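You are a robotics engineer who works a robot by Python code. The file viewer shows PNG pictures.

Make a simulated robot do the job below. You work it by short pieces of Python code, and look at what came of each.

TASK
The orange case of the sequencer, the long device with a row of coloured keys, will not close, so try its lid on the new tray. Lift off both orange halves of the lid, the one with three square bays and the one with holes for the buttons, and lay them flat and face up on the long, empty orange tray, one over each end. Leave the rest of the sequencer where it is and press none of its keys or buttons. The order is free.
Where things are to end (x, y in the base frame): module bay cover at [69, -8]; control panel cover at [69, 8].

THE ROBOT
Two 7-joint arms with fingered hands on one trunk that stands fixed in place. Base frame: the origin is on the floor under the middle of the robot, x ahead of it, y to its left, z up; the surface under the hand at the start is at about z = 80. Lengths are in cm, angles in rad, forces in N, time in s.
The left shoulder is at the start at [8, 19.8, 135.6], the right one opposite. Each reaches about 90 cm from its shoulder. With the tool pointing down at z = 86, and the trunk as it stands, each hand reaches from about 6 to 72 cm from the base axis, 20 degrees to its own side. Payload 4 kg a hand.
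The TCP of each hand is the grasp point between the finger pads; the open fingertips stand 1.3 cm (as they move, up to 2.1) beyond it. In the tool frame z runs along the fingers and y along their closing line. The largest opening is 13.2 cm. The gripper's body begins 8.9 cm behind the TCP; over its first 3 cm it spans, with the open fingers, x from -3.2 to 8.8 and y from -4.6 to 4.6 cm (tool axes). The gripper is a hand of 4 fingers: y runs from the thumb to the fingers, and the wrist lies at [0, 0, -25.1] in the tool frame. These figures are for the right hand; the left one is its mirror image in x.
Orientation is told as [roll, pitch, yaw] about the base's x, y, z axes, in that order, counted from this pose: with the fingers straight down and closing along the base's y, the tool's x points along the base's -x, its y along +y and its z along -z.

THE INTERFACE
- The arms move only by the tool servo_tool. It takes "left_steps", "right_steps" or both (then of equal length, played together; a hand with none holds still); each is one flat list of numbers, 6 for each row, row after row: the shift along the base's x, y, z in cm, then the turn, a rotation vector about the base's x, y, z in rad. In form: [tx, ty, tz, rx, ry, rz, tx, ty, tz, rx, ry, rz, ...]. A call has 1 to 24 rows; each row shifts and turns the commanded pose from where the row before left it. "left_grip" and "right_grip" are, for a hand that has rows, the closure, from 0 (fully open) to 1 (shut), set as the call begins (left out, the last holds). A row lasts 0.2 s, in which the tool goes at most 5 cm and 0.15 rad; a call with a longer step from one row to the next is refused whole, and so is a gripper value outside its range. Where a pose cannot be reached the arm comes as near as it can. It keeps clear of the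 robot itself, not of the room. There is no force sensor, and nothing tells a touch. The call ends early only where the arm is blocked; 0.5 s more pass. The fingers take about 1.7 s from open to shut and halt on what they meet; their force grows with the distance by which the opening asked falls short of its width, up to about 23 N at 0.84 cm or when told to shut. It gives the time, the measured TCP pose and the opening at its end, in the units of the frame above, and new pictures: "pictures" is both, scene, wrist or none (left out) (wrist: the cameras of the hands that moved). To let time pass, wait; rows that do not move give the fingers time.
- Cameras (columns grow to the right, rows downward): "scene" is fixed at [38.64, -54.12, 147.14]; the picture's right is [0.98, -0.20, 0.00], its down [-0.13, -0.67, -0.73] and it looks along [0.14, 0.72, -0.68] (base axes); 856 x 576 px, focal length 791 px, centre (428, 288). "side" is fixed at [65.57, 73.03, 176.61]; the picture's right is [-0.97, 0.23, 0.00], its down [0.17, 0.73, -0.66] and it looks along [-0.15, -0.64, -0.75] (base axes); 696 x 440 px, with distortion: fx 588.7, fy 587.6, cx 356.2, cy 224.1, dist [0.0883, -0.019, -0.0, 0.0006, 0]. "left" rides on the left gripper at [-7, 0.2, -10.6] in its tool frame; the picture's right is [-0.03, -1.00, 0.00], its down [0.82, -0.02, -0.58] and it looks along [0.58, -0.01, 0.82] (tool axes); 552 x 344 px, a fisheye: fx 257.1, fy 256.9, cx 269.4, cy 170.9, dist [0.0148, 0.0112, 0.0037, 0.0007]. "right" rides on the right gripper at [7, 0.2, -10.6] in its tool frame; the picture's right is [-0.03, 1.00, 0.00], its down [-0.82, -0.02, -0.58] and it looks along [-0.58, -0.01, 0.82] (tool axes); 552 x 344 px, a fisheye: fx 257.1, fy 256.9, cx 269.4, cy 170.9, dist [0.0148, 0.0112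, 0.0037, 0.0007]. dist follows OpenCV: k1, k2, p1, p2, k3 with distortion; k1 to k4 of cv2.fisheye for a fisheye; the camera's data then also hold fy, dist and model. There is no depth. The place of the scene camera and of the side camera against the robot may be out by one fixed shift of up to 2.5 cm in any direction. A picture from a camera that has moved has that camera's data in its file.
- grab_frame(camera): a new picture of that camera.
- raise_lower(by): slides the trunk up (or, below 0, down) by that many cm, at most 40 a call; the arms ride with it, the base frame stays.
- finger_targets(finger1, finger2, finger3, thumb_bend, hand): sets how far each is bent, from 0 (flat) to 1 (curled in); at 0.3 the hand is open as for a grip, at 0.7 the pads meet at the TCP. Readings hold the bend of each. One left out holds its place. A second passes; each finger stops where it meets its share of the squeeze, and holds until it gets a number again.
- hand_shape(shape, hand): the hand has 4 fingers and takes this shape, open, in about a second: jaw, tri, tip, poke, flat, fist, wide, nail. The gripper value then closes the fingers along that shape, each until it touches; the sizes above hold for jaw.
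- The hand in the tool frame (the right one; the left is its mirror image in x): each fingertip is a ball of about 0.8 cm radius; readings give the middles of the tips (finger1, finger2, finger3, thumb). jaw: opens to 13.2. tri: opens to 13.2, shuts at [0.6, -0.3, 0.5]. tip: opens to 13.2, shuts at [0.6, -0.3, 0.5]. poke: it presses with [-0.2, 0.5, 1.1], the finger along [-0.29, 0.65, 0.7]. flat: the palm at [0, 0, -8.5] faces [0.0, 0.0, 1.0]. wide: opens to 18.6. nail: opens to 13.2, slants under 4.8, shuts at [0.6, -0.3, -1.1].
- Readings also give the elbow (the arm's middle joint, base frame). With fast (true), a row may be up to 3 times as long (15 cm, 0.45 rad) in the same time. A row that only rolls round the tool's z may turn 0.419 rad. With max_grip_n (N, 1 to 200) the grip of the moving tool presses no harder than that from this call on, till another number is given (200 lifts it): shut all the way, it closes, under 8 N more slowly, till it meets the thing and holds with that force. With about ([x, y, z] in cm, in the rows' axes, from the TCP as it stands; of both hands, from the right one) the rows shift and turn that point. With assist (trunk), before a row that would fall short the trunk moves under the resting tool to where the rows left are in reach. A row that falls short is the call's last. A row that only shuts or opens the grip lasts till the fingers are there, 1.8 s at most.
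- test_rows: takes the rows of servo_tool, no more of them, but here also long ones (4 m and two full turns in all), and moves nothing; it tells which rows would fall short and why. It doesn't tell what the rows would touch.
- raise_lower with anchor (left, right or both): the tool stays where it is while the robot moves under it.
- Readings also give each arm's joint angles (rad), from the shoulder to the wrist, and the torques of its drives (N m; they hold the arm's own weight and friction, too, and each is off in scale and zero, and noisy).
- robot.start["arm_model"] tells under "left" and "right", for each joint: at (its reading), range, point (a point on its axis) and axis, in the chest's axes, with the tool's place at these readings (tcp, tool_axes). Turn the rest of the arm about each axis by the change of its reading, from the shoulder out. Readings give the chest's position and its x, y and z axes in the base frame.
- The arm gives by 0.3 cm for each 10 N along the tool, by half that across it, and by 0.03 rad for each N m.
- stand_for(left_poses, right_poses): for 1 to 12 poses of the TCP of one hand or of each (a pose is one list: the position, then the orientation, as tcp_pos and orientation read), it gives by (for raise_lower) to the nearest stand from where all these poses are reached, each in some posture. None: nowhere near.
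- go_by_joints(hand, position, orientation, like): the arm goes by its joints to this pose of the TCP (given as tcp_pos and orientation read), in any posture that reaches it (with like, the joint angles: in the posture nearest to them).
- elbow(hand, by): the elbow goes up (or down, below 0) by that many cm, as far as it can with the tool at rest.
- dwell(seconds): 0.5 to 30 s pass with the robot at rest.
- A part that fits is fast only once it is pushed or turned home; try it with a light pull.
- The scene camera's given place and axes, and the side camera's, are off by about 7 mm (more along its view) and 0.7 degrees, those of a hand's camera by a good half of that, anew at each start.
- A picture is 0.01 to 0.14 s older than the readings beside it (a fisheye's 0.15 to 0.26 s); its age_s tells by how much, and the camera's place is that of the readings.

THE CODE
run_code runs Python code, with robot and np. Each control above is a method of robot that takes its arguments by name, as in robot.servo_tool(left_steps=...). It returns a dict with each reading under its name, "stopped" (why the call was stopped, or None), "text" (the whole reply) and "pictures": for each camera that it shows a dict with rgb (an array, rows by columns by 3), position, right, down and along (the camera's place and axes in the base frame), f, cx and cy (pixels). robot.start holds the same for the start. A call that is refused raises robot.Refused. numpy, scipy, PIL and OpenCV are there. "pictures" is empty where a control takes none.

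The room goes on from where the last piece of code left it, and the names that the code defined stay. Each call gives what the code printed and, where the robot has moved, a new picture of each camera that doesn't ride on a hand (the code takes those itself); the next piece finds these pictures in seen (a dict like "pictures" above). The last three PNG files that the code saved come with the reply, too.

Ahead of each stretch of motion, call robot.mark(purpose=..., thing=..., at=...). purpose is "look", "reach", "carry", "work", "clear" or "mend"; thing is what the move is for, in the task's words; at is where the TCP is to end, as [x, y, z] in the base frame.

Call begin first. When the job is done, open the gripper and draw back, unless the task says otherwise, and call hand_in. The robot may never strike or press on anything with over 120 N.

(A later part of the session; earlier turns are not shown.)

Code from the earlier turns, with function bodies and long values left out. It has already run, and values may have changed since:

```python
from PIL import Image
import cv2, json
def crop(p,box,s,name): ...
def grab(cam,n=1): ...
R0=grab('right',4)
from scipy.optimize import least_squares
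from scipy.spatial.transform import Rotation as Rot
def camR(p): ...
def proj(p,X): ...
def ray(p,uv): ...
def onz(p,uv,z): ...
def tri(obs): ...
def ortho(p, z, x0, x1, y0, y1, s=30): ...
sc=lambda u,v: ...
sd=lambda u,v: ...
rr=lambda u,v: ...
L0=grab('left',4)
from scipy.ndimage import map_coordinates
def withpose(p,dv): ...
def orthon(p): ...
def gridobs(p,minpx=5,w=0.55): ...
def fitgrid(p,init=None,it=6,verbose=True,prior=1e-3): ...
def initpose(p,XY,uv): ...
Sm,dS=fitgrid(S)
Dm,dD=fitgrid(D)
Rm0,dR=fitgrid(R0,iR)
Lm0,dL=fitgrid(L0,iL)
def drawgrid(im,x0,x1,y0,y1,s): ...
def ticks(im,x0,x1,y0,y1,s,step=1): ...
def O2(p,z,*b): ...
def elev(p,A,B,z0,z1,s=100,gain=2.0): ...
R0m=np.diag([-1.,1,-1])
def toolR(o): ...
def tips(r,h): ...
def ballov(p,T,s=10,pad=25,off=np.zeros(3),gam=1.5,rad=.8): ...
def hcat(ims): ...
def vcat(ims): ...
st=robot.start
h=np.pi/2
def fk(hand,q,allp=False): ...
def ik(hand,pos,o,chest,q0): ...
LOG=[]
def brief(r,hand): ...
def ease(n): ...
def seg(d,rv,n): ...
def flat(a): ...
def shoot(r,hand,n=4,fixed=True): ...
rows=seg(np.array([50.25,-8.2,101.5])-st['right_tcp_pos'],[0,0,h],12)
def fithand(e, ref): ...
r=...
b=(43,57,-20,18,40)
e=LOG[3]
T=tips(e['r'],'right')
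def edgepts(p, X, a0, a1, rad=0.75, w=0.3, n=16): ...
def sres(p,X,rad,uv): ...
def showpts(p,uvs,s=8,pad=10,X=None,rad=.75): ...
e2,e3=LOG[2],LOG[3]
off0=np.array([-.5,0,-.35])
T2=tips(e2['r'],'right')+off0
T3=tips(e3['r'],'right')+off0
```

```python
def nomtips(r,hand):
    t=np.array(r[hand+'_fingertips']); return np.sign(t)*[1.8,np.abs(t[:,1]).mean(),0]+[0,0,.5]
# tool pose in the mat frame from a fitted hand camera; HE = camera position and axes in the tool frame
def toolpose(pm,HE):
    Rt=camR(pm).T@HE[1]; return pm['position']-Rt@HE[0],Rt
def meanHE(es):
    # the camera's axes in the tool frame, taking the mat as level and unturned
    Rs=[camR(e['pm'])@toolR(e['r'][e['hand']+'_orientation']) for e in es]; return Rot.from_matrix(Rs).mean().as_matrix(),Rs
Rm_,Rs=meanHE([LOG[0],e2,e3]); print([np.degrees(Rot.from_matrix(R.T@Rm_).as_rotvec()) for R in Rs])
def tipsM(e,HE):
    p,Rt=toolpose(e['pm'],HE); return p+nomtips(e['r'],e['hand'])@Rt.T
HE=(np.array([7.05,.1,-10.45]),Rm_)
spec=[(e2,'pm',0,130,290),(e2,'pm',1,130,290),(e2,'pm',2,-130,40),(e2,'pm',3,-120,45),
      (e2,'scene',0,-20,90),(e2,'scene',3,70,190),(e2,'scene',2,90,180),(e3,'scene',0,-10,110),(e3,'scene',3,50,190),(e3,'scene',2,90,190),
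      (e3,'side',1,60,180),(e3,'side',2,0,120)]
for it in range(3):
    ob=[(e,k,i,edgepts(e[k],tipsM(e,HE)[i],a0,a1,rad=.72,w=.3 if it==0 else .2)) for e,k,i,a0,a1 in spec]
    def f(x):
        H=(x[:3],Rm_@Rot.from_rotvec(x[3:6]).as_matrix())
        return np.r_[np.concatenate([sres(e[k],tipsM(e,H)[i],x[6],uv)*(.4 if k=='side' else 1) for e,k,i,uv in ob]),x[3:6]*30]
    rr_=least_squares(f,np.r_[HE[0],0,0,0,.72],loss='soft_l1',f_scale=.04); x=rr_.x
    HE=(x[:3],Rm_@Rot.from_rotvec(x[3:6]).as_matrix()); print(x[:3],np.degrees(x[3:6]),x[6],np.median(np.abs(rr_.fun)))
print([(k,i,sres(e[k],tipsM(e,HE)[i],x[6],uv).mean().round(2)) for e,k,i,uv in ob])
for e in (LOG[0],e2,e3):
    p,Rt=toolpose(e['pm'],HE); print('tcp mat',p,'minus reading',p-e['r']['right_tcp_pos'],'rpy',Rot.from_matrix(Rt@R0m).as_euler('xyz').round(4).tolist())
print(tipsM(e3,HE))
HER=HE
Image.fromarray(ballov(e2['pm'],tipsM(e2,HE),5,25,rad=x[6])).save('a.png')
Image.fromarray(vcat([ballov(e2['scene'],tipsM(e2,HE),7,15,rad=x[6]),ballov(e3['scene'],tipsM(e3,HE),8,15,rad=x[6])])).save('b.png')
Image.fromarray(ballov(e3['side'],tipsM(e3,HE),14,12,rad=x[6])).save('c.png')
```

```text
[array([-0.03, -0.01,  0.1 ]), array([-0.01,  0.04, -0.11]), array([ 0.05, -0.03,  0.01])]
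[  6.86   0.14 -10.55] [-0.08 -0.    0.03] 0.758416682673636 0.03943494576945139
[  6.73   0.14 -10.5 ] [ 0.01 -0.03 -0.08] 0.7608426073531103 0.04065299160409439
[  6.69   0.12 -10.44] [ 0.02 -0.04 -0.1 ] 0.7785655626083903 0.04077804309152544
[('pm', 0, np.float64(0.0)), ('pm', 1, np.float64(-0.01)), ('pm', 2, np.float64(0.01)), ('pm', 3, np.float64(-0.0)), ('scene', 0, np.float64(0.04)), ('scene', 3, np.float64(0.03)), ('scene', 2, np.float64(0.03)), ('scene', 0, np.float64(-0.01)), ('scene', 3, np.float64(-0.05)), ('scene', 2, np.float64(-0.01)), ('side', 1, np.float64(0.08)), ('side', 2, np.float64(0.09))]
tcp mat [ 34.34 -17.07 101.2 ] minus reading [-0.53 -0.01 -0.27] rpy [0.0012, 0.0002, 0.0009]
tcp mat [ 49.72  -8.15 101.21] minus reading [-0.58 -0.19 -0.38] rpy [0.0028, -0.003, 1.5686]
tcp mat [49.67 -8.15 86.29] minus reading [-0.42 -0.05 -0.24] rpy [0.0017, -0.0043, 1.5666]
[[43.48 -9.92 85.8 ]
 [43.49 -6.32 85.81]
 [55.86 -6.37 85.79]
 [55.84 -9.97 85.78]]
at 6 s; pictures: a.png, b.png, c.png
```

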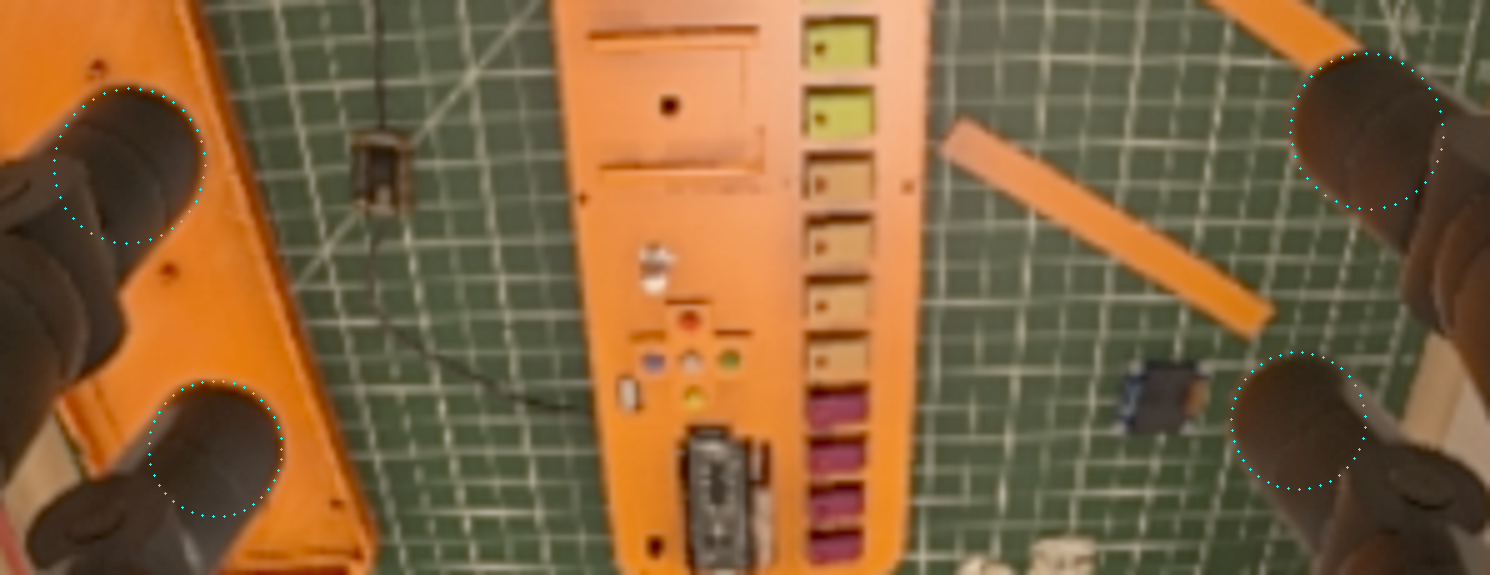

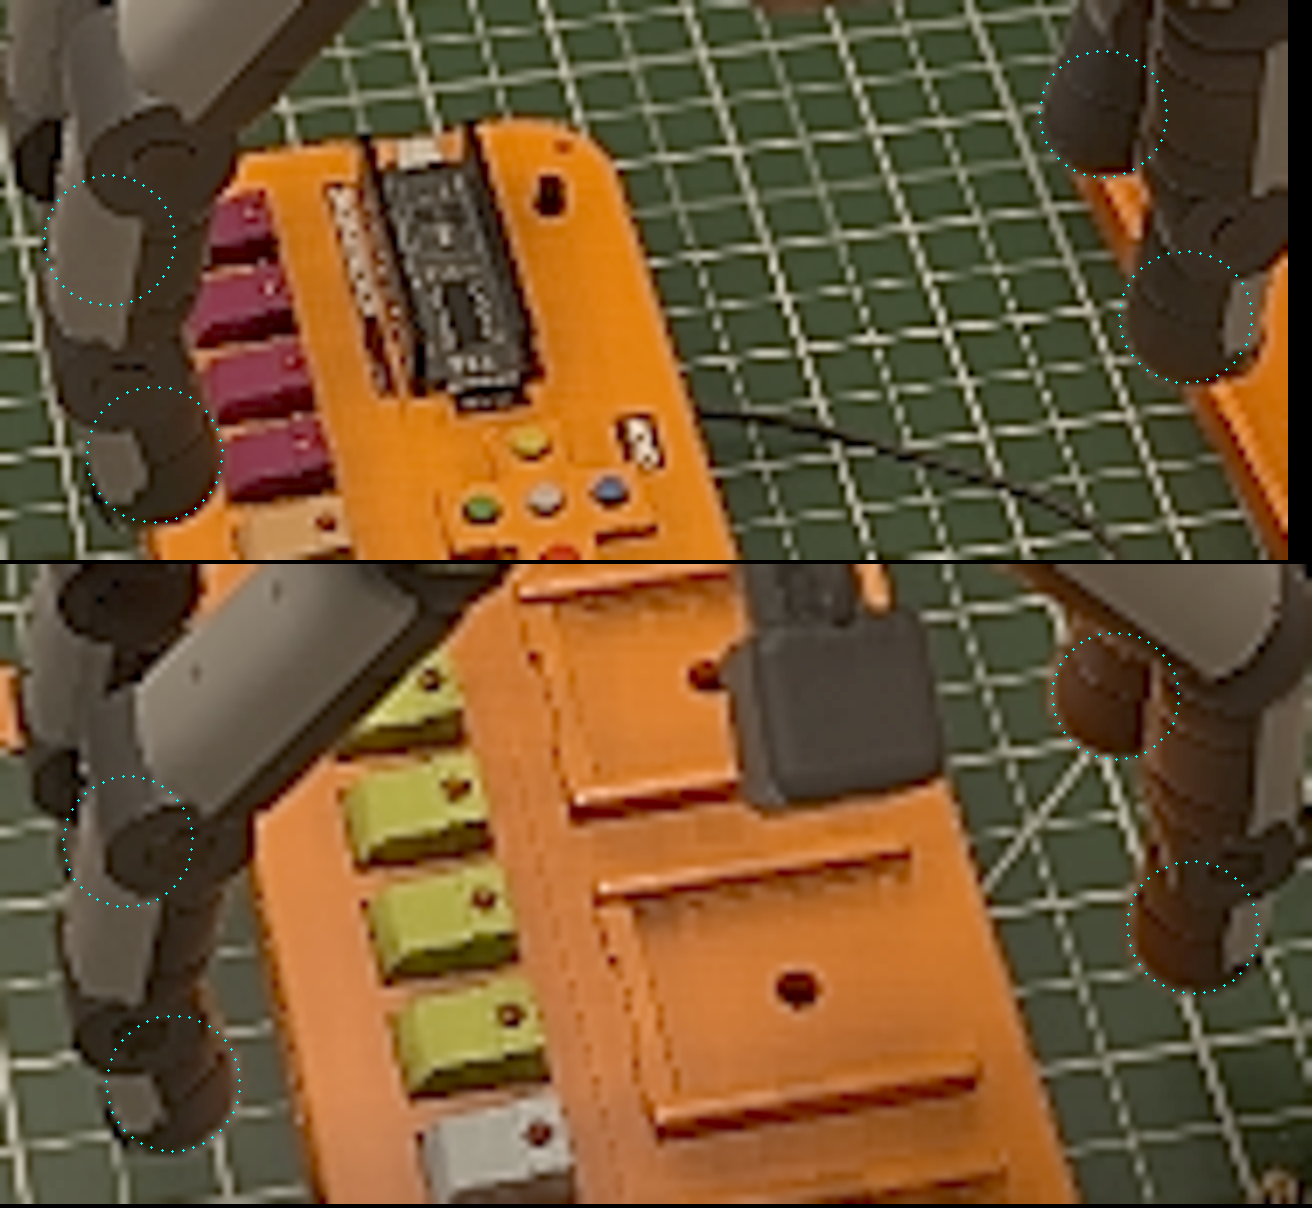

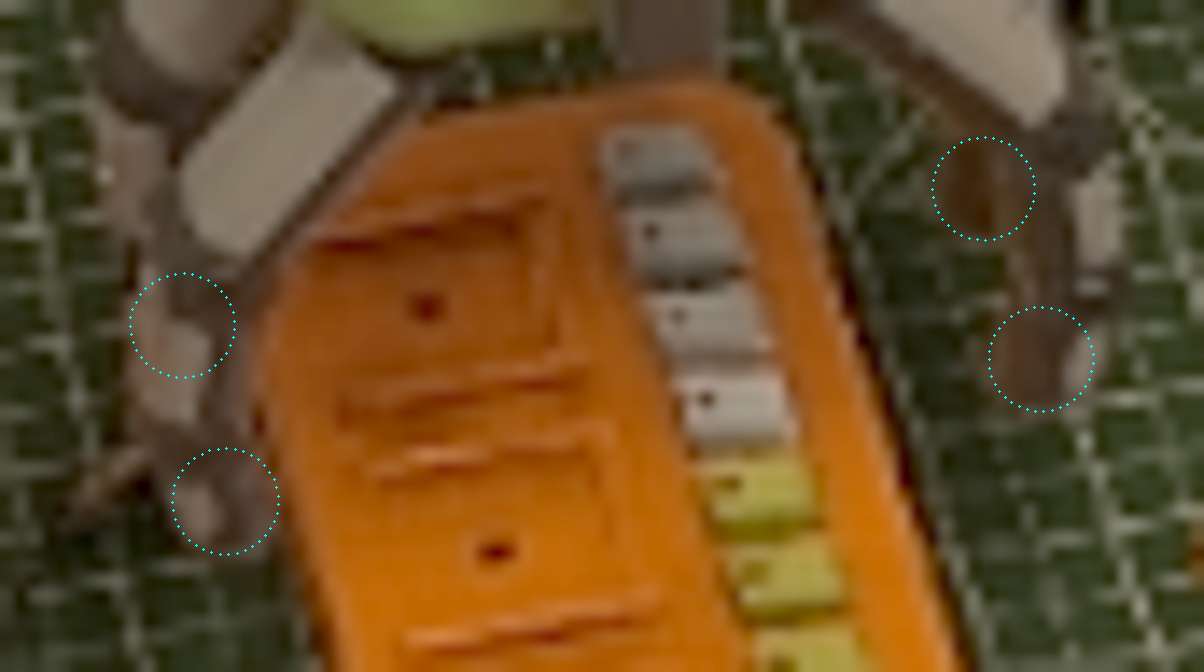

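```python
def edgeline(p,z,A,B,nrm,w=.5,n=40,kind='orange'):
    A=np.array(A,float);B=np.array(B,float);nrm=np.array(nrm,float); ts=np.linspace(-w,w,51); out=[]
    im=p['rgb'].astype(float); f=im[...,0]-im[...,1]
    for s in np.linspace(0,1,n):
        c=A+(B-A)*s; X=np.c_[c+np.outer(ts,nrm),np.full(51,z)]; uv=proj(p,X)
        if uv.min()<1 or uv[:,0].max()>im.shape[1]-2 or uv[:,1].max()>im.shape[0]-2: continue
        v=map_coordinates(f,[uv[:,1],uv[:,0]],order=1); gd=-np.gradient(v); k=gd.argmax()
        wt=np.clip(gd-.5*gd[k],0,None)*(np.abs(ts-ts[k])<.2); out.append(c+nrm*(wt@ts)/wt.sum())
    return np.array(out)
def fitx(E,y0):
    r=least_squares(lambda a:a[0]+a[1]*(E[:,1]-y0)-E[:,0],[E[:,0].mean(),0],loss='soft_l1',f_scale=.03); return 'x@%.1f=%.3f slope %.4f'%(y0,r.x[0],r.x[1])
def fity(E,x0):
    return 'y=%.3f (x=%.2f)'%(np.median(E[:,1]),E[:,0].mean())
for nm,p in(('e2',e2['pm']),('e3',e3['pm'])):
    print(nm,'near',fitx(edgeline(p,82.15,(45.35,-14),(45.35,12),(-1,0)),-1),'far',fitx(edgeline(p,82.15,(54.35,-14),(54.35,12),(1,0)),-1))
print('scene far',fitx(edgeline(Sm,82.2,(54.35,-14),(54.35,12),(1,0)),-1),' side near',fitx(edgeline(Dm,82.15,(45.35,-14),(45.35,12),(-1,0)),-1))
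print('lid +y end (scene)',fity(edgeline(Sm,82.15,(47,14.3),(49,14.3),(0,1)),0),' -y end (side)',fity(edgeline(Dm,82.15,(47,-16.6),(52,-16.6),(0,-1)),0))
# tray
th=.069
def trp(a,b): return np.array([68.25,-.5])+a*np.array([np.cos(th),np.sin(th)])+b*np.array([-np.sin(th),np.cos(th)])
for z in (81.35,81.45):
    print(z,'tray far (scene)',fitx(edgeline(Sm,z,trp(4.55,-13),trp(4.55,13),(1,0)),-.5),'(e2)',fitx(edgeline(e2['pm'],z,trp(4.55,-13),trp(4.55,-3),(1,0)),-.5),'(side)',fitx(edgeline(Dm,z,trp(4.55,-13),trp(4.55,13),(1,0)),-.5),'near (side)',fitx(edgeline(Dm,z,trp(-4.55,-13),trp(-4.55,13),(-1,0)),-.5))
    print('   +y end',fity(edgeline(Sm,z,trp(-2.5,15.5),trp(2.5,15.5),(0,1)),0),' -y end',fity(edgeline(Dm,z,trp(-2.5,-15.5),trp(2.5,-15.5),(0,-1)),0),fity(edgeline(e2['pm'],z,trp(-2.5,-15.5),trp(2.5,-15.5),(0,-1)),0))
b=(61,76,-20,-5,50)
Image.fromarray(np.hstack([O2(e3['pm'],81.43,*b),O2(e2['pm'],81.43,*b)])).save('a.png')
b=(44,56,-4,4,70)
Image.fromarray(np.hstack([O2(e3['pm'],82.25,*b),O2(Sm,82.25,*b)])).save('b.png')
```

```text
e2 near x@-1.0=45.319 slope -0.0000 far x@-1.0=54.398 slope 0.0012
e3 near x@-1.0=45.344 slope -0.0000 far x@-1.0=54.376 slope 0.0014
scene far x@-1.0=54.362 slope 0.0001  side near x@-1.0=45.350 slope -0.0003
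lid +y end (scene) y=14.396 (x=48.00)  -y end (side) y=-16.725 (x=49.50)
81.35 tray far (scene) x@-0.5=72.861 slope -0.0760 (e2) x@-0.5=72.888 slope -0.0768 (side) x@-0.5=72.847 slope -0.0761 near (side) x@-0.5=63.663 slope -0.0762
   +y end y=15.094 (x=67.18)  -y end y=-16.218 (x=69.32) y=-16.089 (x=69.32)
81.45 tray far (scene) x@-0.5=72.804 slope -0.0759 (e2) x@-0.5=72.812 slope -0.0760 (side) x@-0.5=72.848 slope -0.0760 near (side) x@-0.5=63.676 slope -0.0765
   +y end y=14.992 (x=67.18)  -y end y=-16.122 (x=69.32) y=-16.079 (x=69.32)
at 6 s; pictures: a.png, b.png
```

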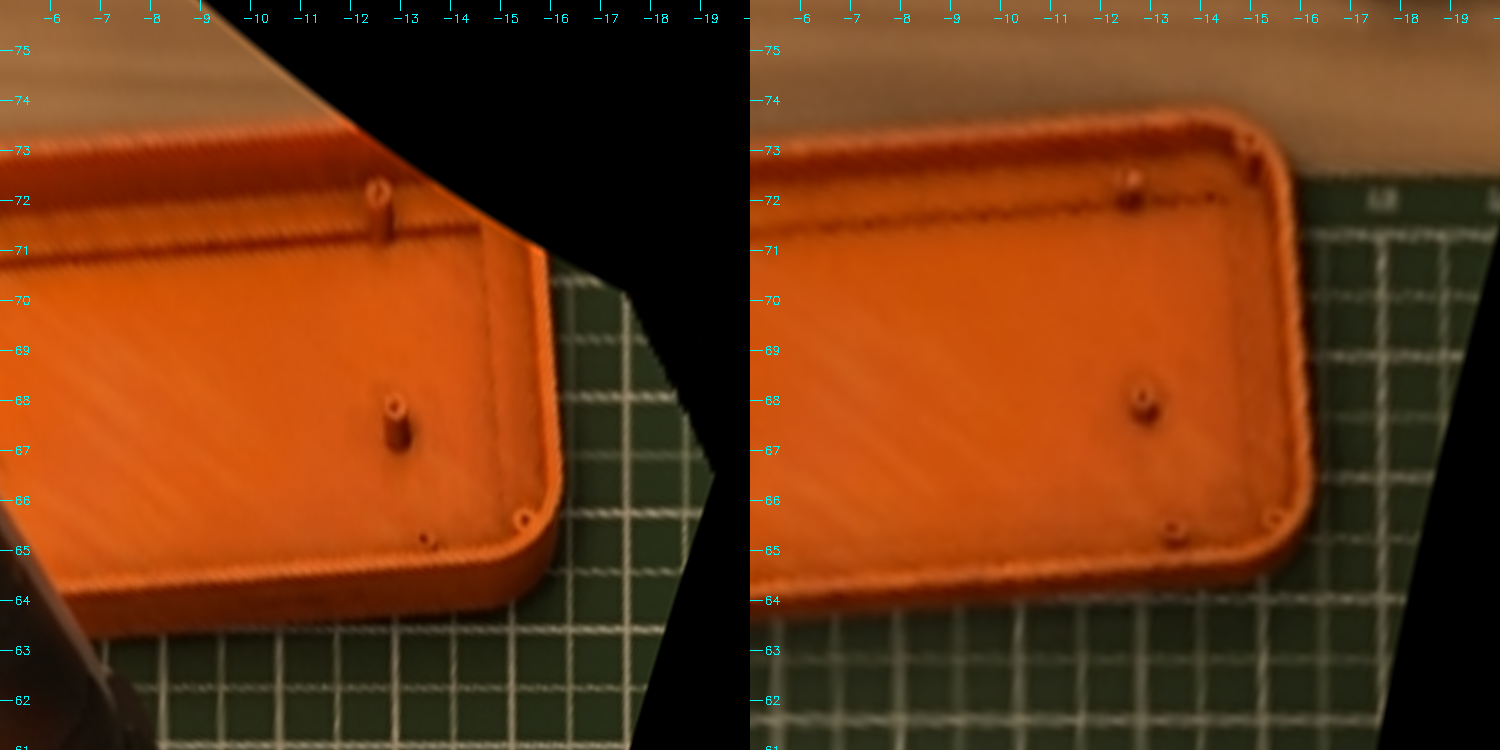

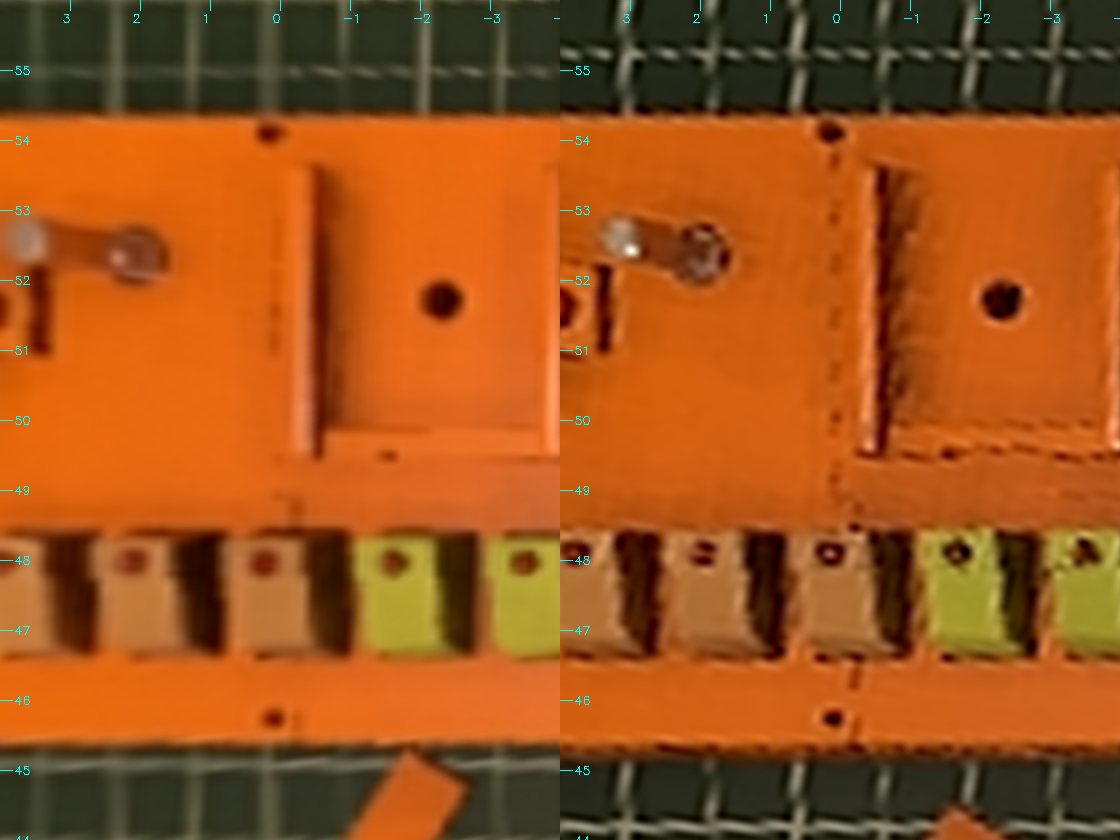

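```python
HES={'right':HER}
def where(e,pr=True):
    p,Rt=toolpose(e['pm'],HES[e['hand']]); e['tcp']=p; e['Rt']=Rt
    if pr: print('tcp mat',p,'minus reading',p-e['r'][e['hand']+'_tcp_pos'],'rpy',Rot.from_matrix(Rt@R0m).as_euler('xyz').round(4).tolist())
    return p,Rt
def delta(e,pos,yaw):
    p,Rt=where(e,False); return np.array(pos)-p,Rot.from_matrix(toolR([0,0,yaw])@Rt.T).as_rotvec()
B=np.array([.51,.08,.3])   # mat frame -> base frame
d,rv=delta(e3,[49.86,-8.3,82.42],h); print(d,rv)
rows=np.array([np.r_[d[:2]*a,d[2]*b,rv*a] for a,b in((.5,.22),(.5,.33),(0,.27),(0,.13),(0,.05))])
robot.mark(purpose='reach',thing='module bay cover',at=list(np.array([49.86,-8.3,82.42])+B))
r=robot.servo_tool(right_steps=flat(rows)); brief(r,'right')
e4=shoot(r,'right'); fithand(e4,e3); where(e4); print(tipsM(e4,HER))
crop(e4['p'],(0,0,552,344),2.5,'a.png')
Image.fromarray(ballov(e4['scene'],tipsM(e4,HER),7,35,rad=.78)).save('b.png')
```

```text
[ 0.19 -0.15 -3.87] [-0. -0.  0.]
t 6.9 stopped None right [50.34, -8.35, 82.76] [0.004, 0.005, 1.574] w 10.59 tips [[1.81, 6.19, 0.5], [-1.8, 6.24, 0.52], [-1.78, -6.13, 0.45], [1.84, -6.17, 0.43]] q [-0.265, -0.175, 1.337, 0.752, 2.168, 2.482, -0.71] chest [0.17, 0.05, 120.84]
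418 med 0.107 dv [-0.49  0.34 -0.34] [-0.18  0.26 -0.2 ]
tcp mat [49.86 -8.38 82.6 ] minus reading [-0.48 -0.03 -0.16] rpy [0.0044, 0.0055, 1.5751]
[[ 43.68 -10.21  82.13]
 [ 43.67  -6.61  82.11]
 [ 56.03  -6.56  82.06]
 [ 56.05 -10.16  82.08]]
at 7 s; pictures: scene, side, a.png, b.png
```

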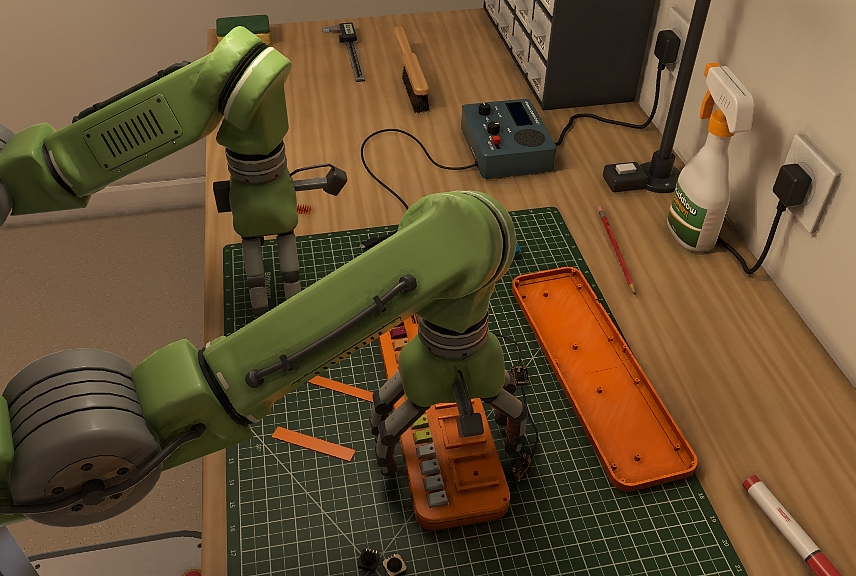

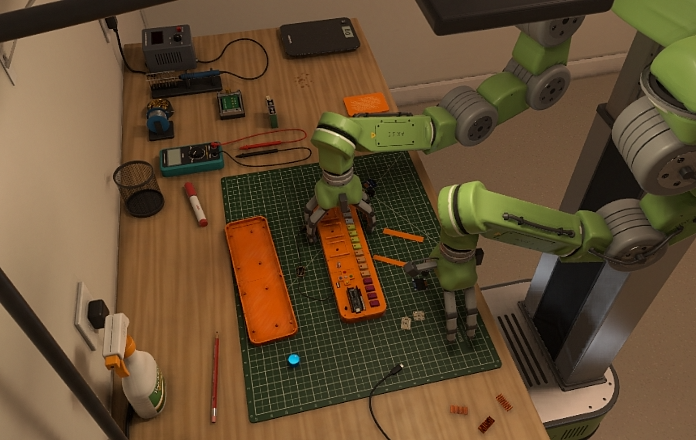

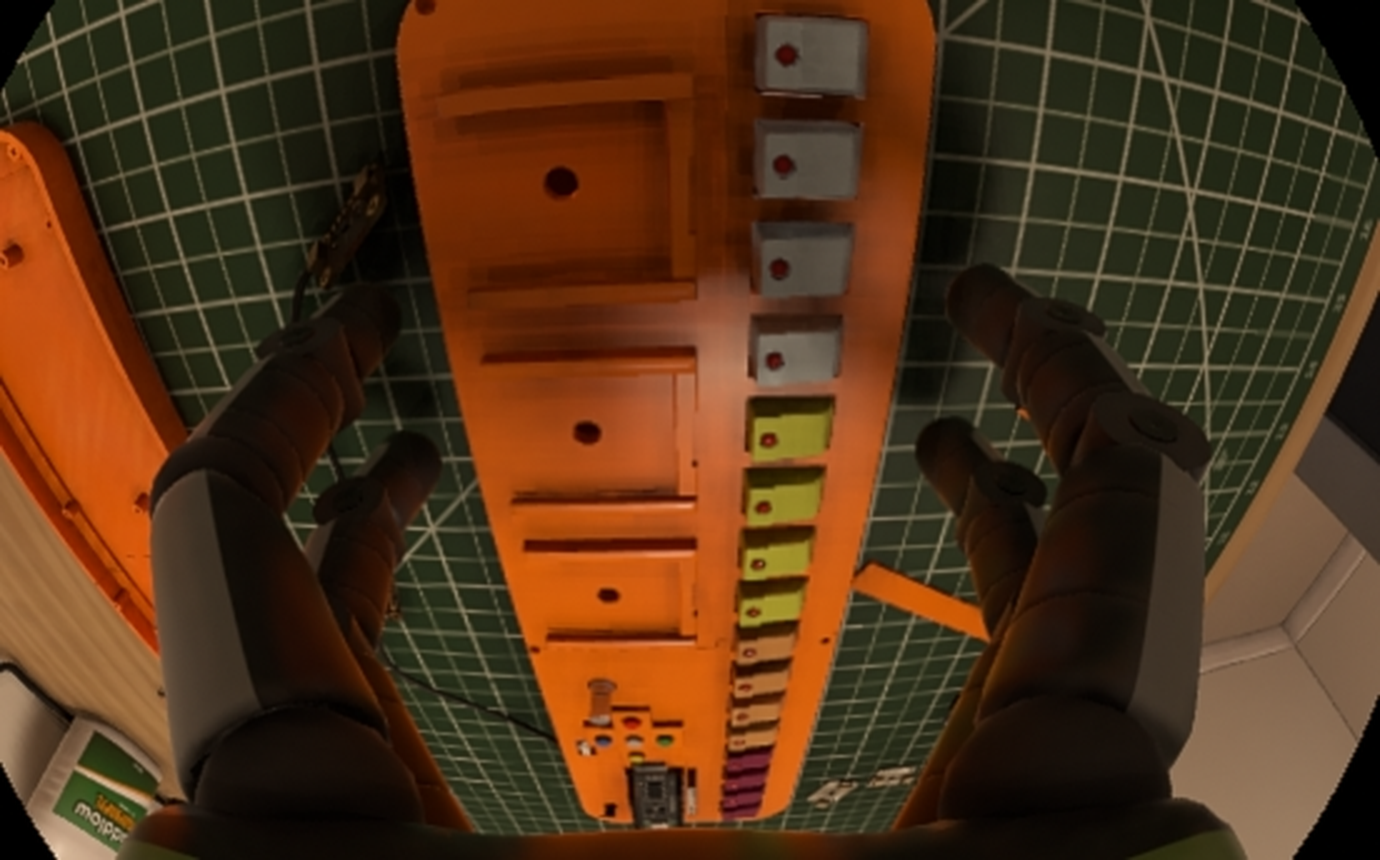

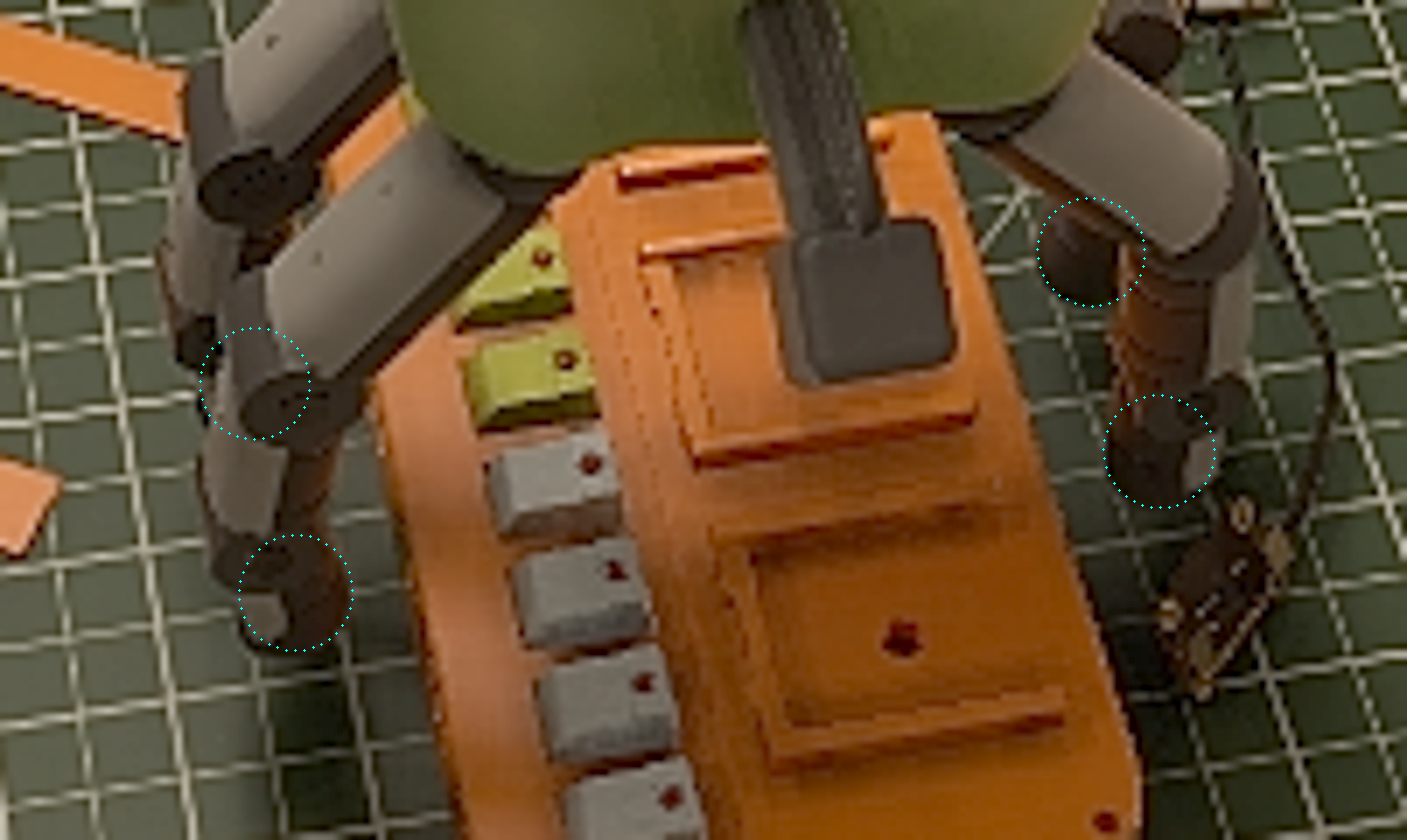

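```python
r=robot.servo_tool(right_steps=[0,0,-0.19,-0.002,-0.003,-0.002]); brief(r,'right')
e5=shoot(r,'right'); fithand(e5,e4); where(e5); T=tipsM(e5,HER); print(T)
if 81.78<T[:,2].mean()<82.0:
    r=robot.servo_tool(right_steps=[0]*6,right_grip=1.0,max_grip_n=8); brief(r,'right')
    e6=shoot(r,'right'); fithand(e6,e5); where(e6); print(tipsM(e6,HER))
    crop(e6['p'],(0,0,552,344),2.5,'a.png')
    Image.fromarray(ballov(e6['scene'],tipsM(e6,HER),7,45,rad=.78)).save('b.png')
```

```text
t 7.5 stopped None right [50.45, -8.18, 82.47] [0.0, 0.007, 1.574] w 10.59 tips [[1.81, 6.19, 0.5], [-1.8, 6.24, 0.52], [-1.78, -6.13, 0.45], [1.84, -6.17, 0.43]] q [-0.269, -0.176, 1.328, 0.764, 2.173, 2.468, -0.698] chest [0.16, 0.05, 120.85]
402 med 0.101 dv [-0.44  0.35 -0.39] [-0.19  0.36 -0.11]
tcp mat [49.89 -8.35 82.32] minus reading [-0.56 -0.17 -0.15] rpy [-0.0025, 0.0079, 1.5759]
[[ 43.71 -10.19  81.82]
 [ 43.7   -6.59  81.79]
 [ 56.06  -6.52  81.82]
 [ 56.08 -10.12  81.85]]
t 9.2 stopped None right [50.41, -8.19, 82.48] [0.0, 0.007, 1.574] w 8.63 tips [[1.76, 5.03, 0.52], [-1.91, 5.03, 0.5], [-1.85, -5.11, 0.53], [1.73, -5.15, 0.5]] q [-0.269, -0.176, 1.328, 0.764, 2.173, 2.47, -0.698] chest [0.13, 0.05, 120.85]
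395 med 0.106 dv [-0.42  0.37 -0.44] [-0.18  0.31 -0.12]
tcp mat [49.88 -8.33 82.29] minus reading [-0.53 -0.14 -0.19] rpy [-0.0029, 0.0077, 1.5755]
[[ 44.81 -10.16  81.79]
 [ 44.79  -6.56  81.76]
 [ 54.95  -6.51  81.79]
 [ 54.97 -10.11  81.82]]
at 9 s; pictures: scene, side, a.png, b.png
```

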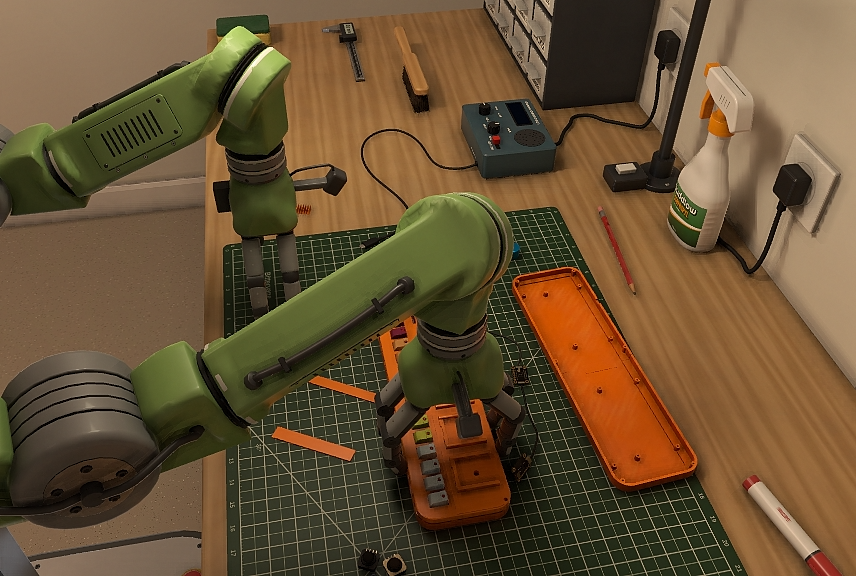

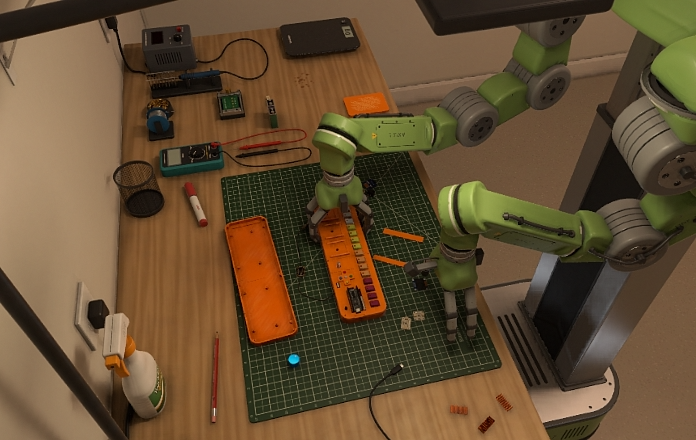

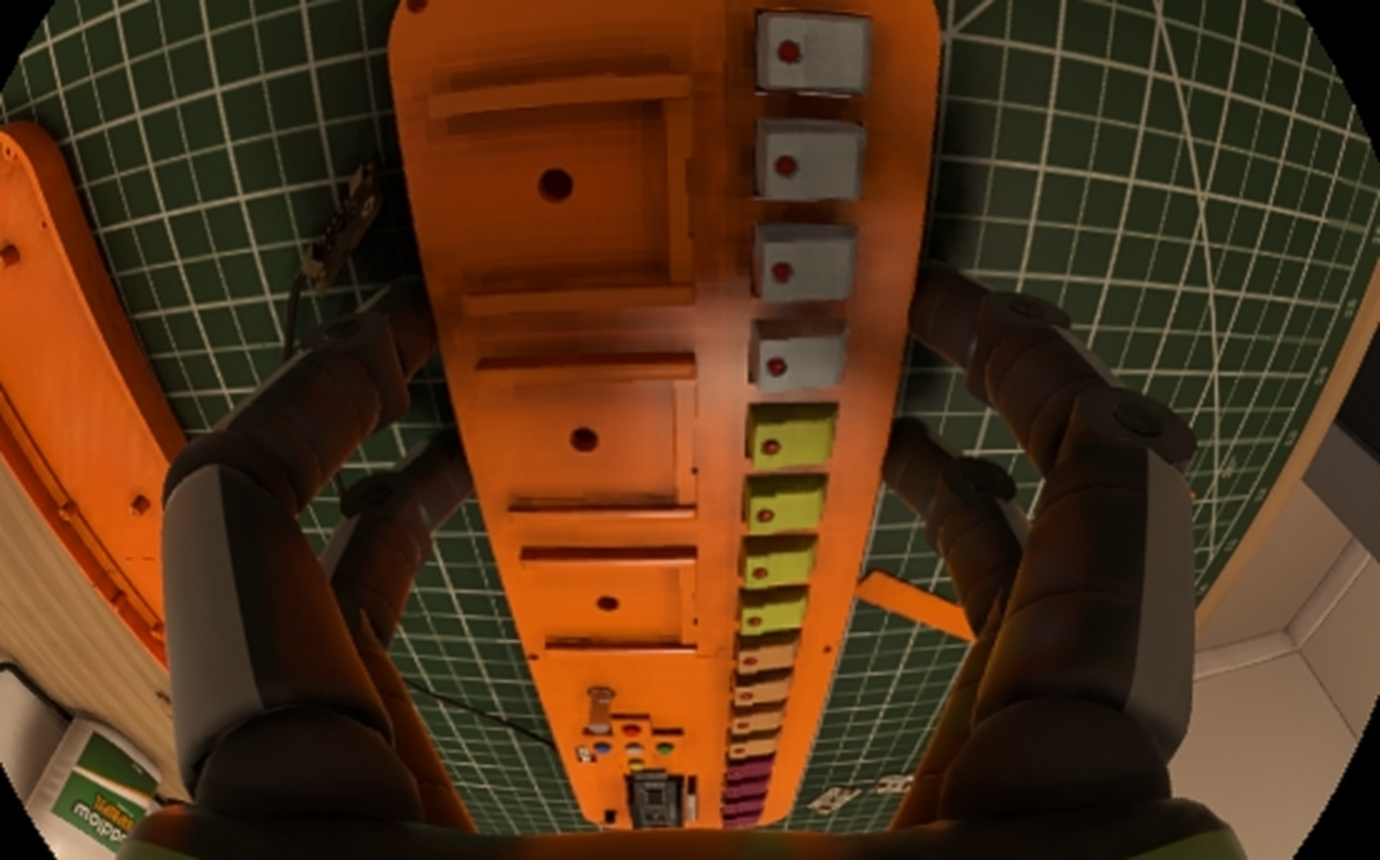

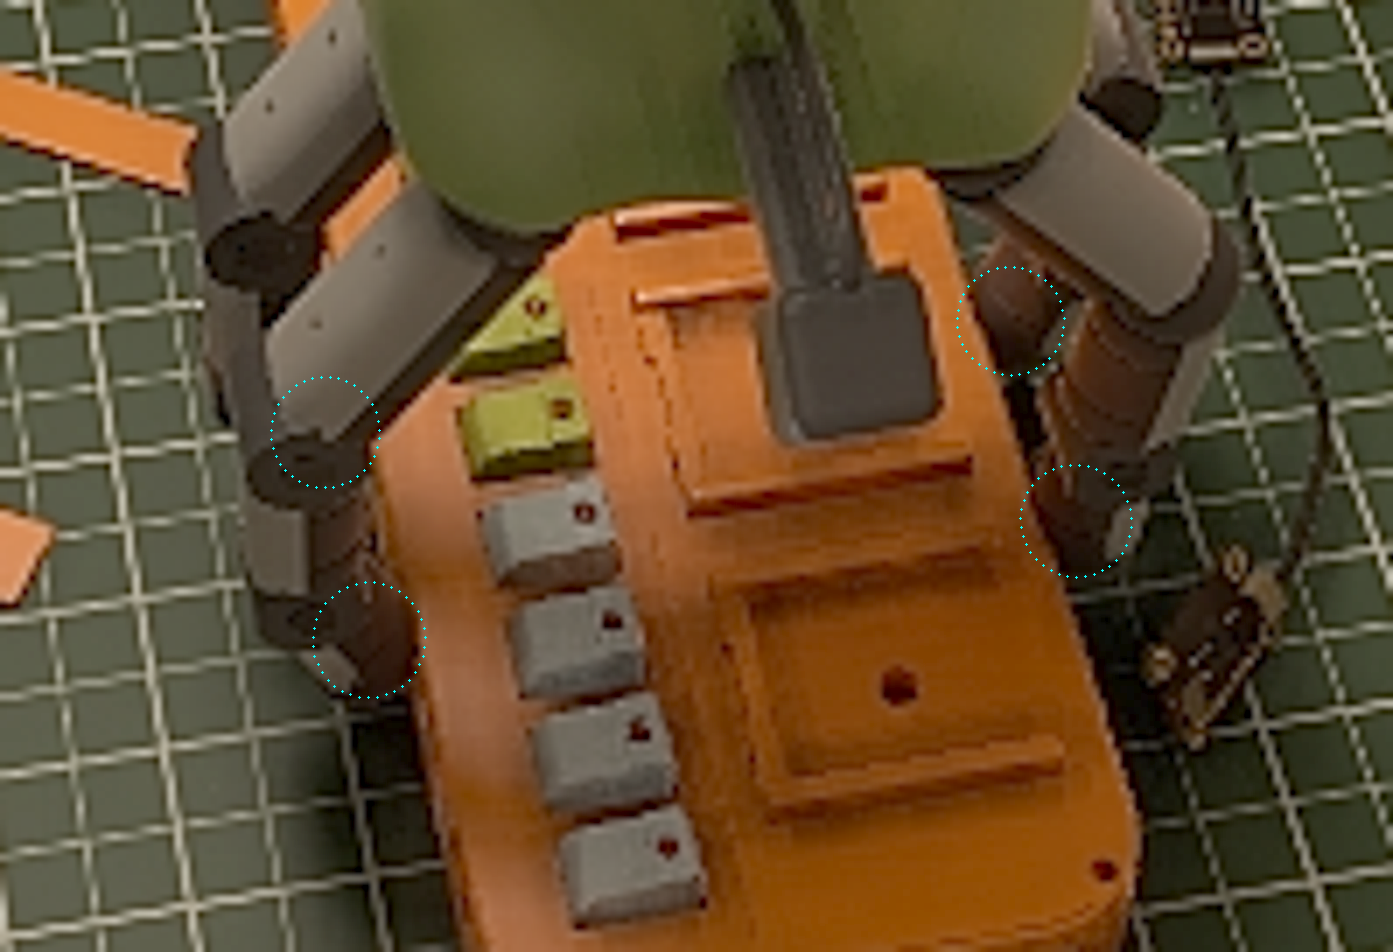

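```python
robot.mark(purpose='carry',thing='module bay cover',at=[69.3,-7.8,82.6])
r=robot.servo_tool(right_steps=flat([[0,0,z,0,0,0] for z in (.1,.2,.25,.25)]),max_grip_n=5); brief(r,'right')
e7=shoot(r,'right'); fithand(e7,e6); where(e7)
crop(e7['p'],(0,0,552,344),2.5,'a.png')
Image.fromarray(hcat([np.array(crop(x['scene'],(365,380,535,545),4.5,'t.jpg')) for x in (e6,e7)])).save('b.png')
Image.fromarray(hcat([np.array(crop(x['side'],(295,190,400,330),7,'t.jpg')) for x in (e6,e7)])).save('c.png')
```

```text
t 10.5 stopped None right [50.39, -8.4, 83.11] [0.0, 0.007, 1.574] w 8.56 tips [[1.76, 5.03, 0.52], [-1.91, 5.03, 0.5], [-1.77, -5.25, 0.5], [1.8, -5.24, 0.47]] q [-0.267, -0.183, 1.353, 0.756, 2.157, 2.489, -0.716] chest [0.18, 0.05, 120.84]
415 med 0.105 dv [-0.49  0.31 -0.41] [-0.2   0.3  -0.06]
tcp mat [49.84 -8.4  82.91] minus reading [-0.55 -0.   -0.2 ] rpy [-0.0032, 0.0073, 1.5755]
at 10 s; pictures: scene, side, a.png, b.png, c.png
```

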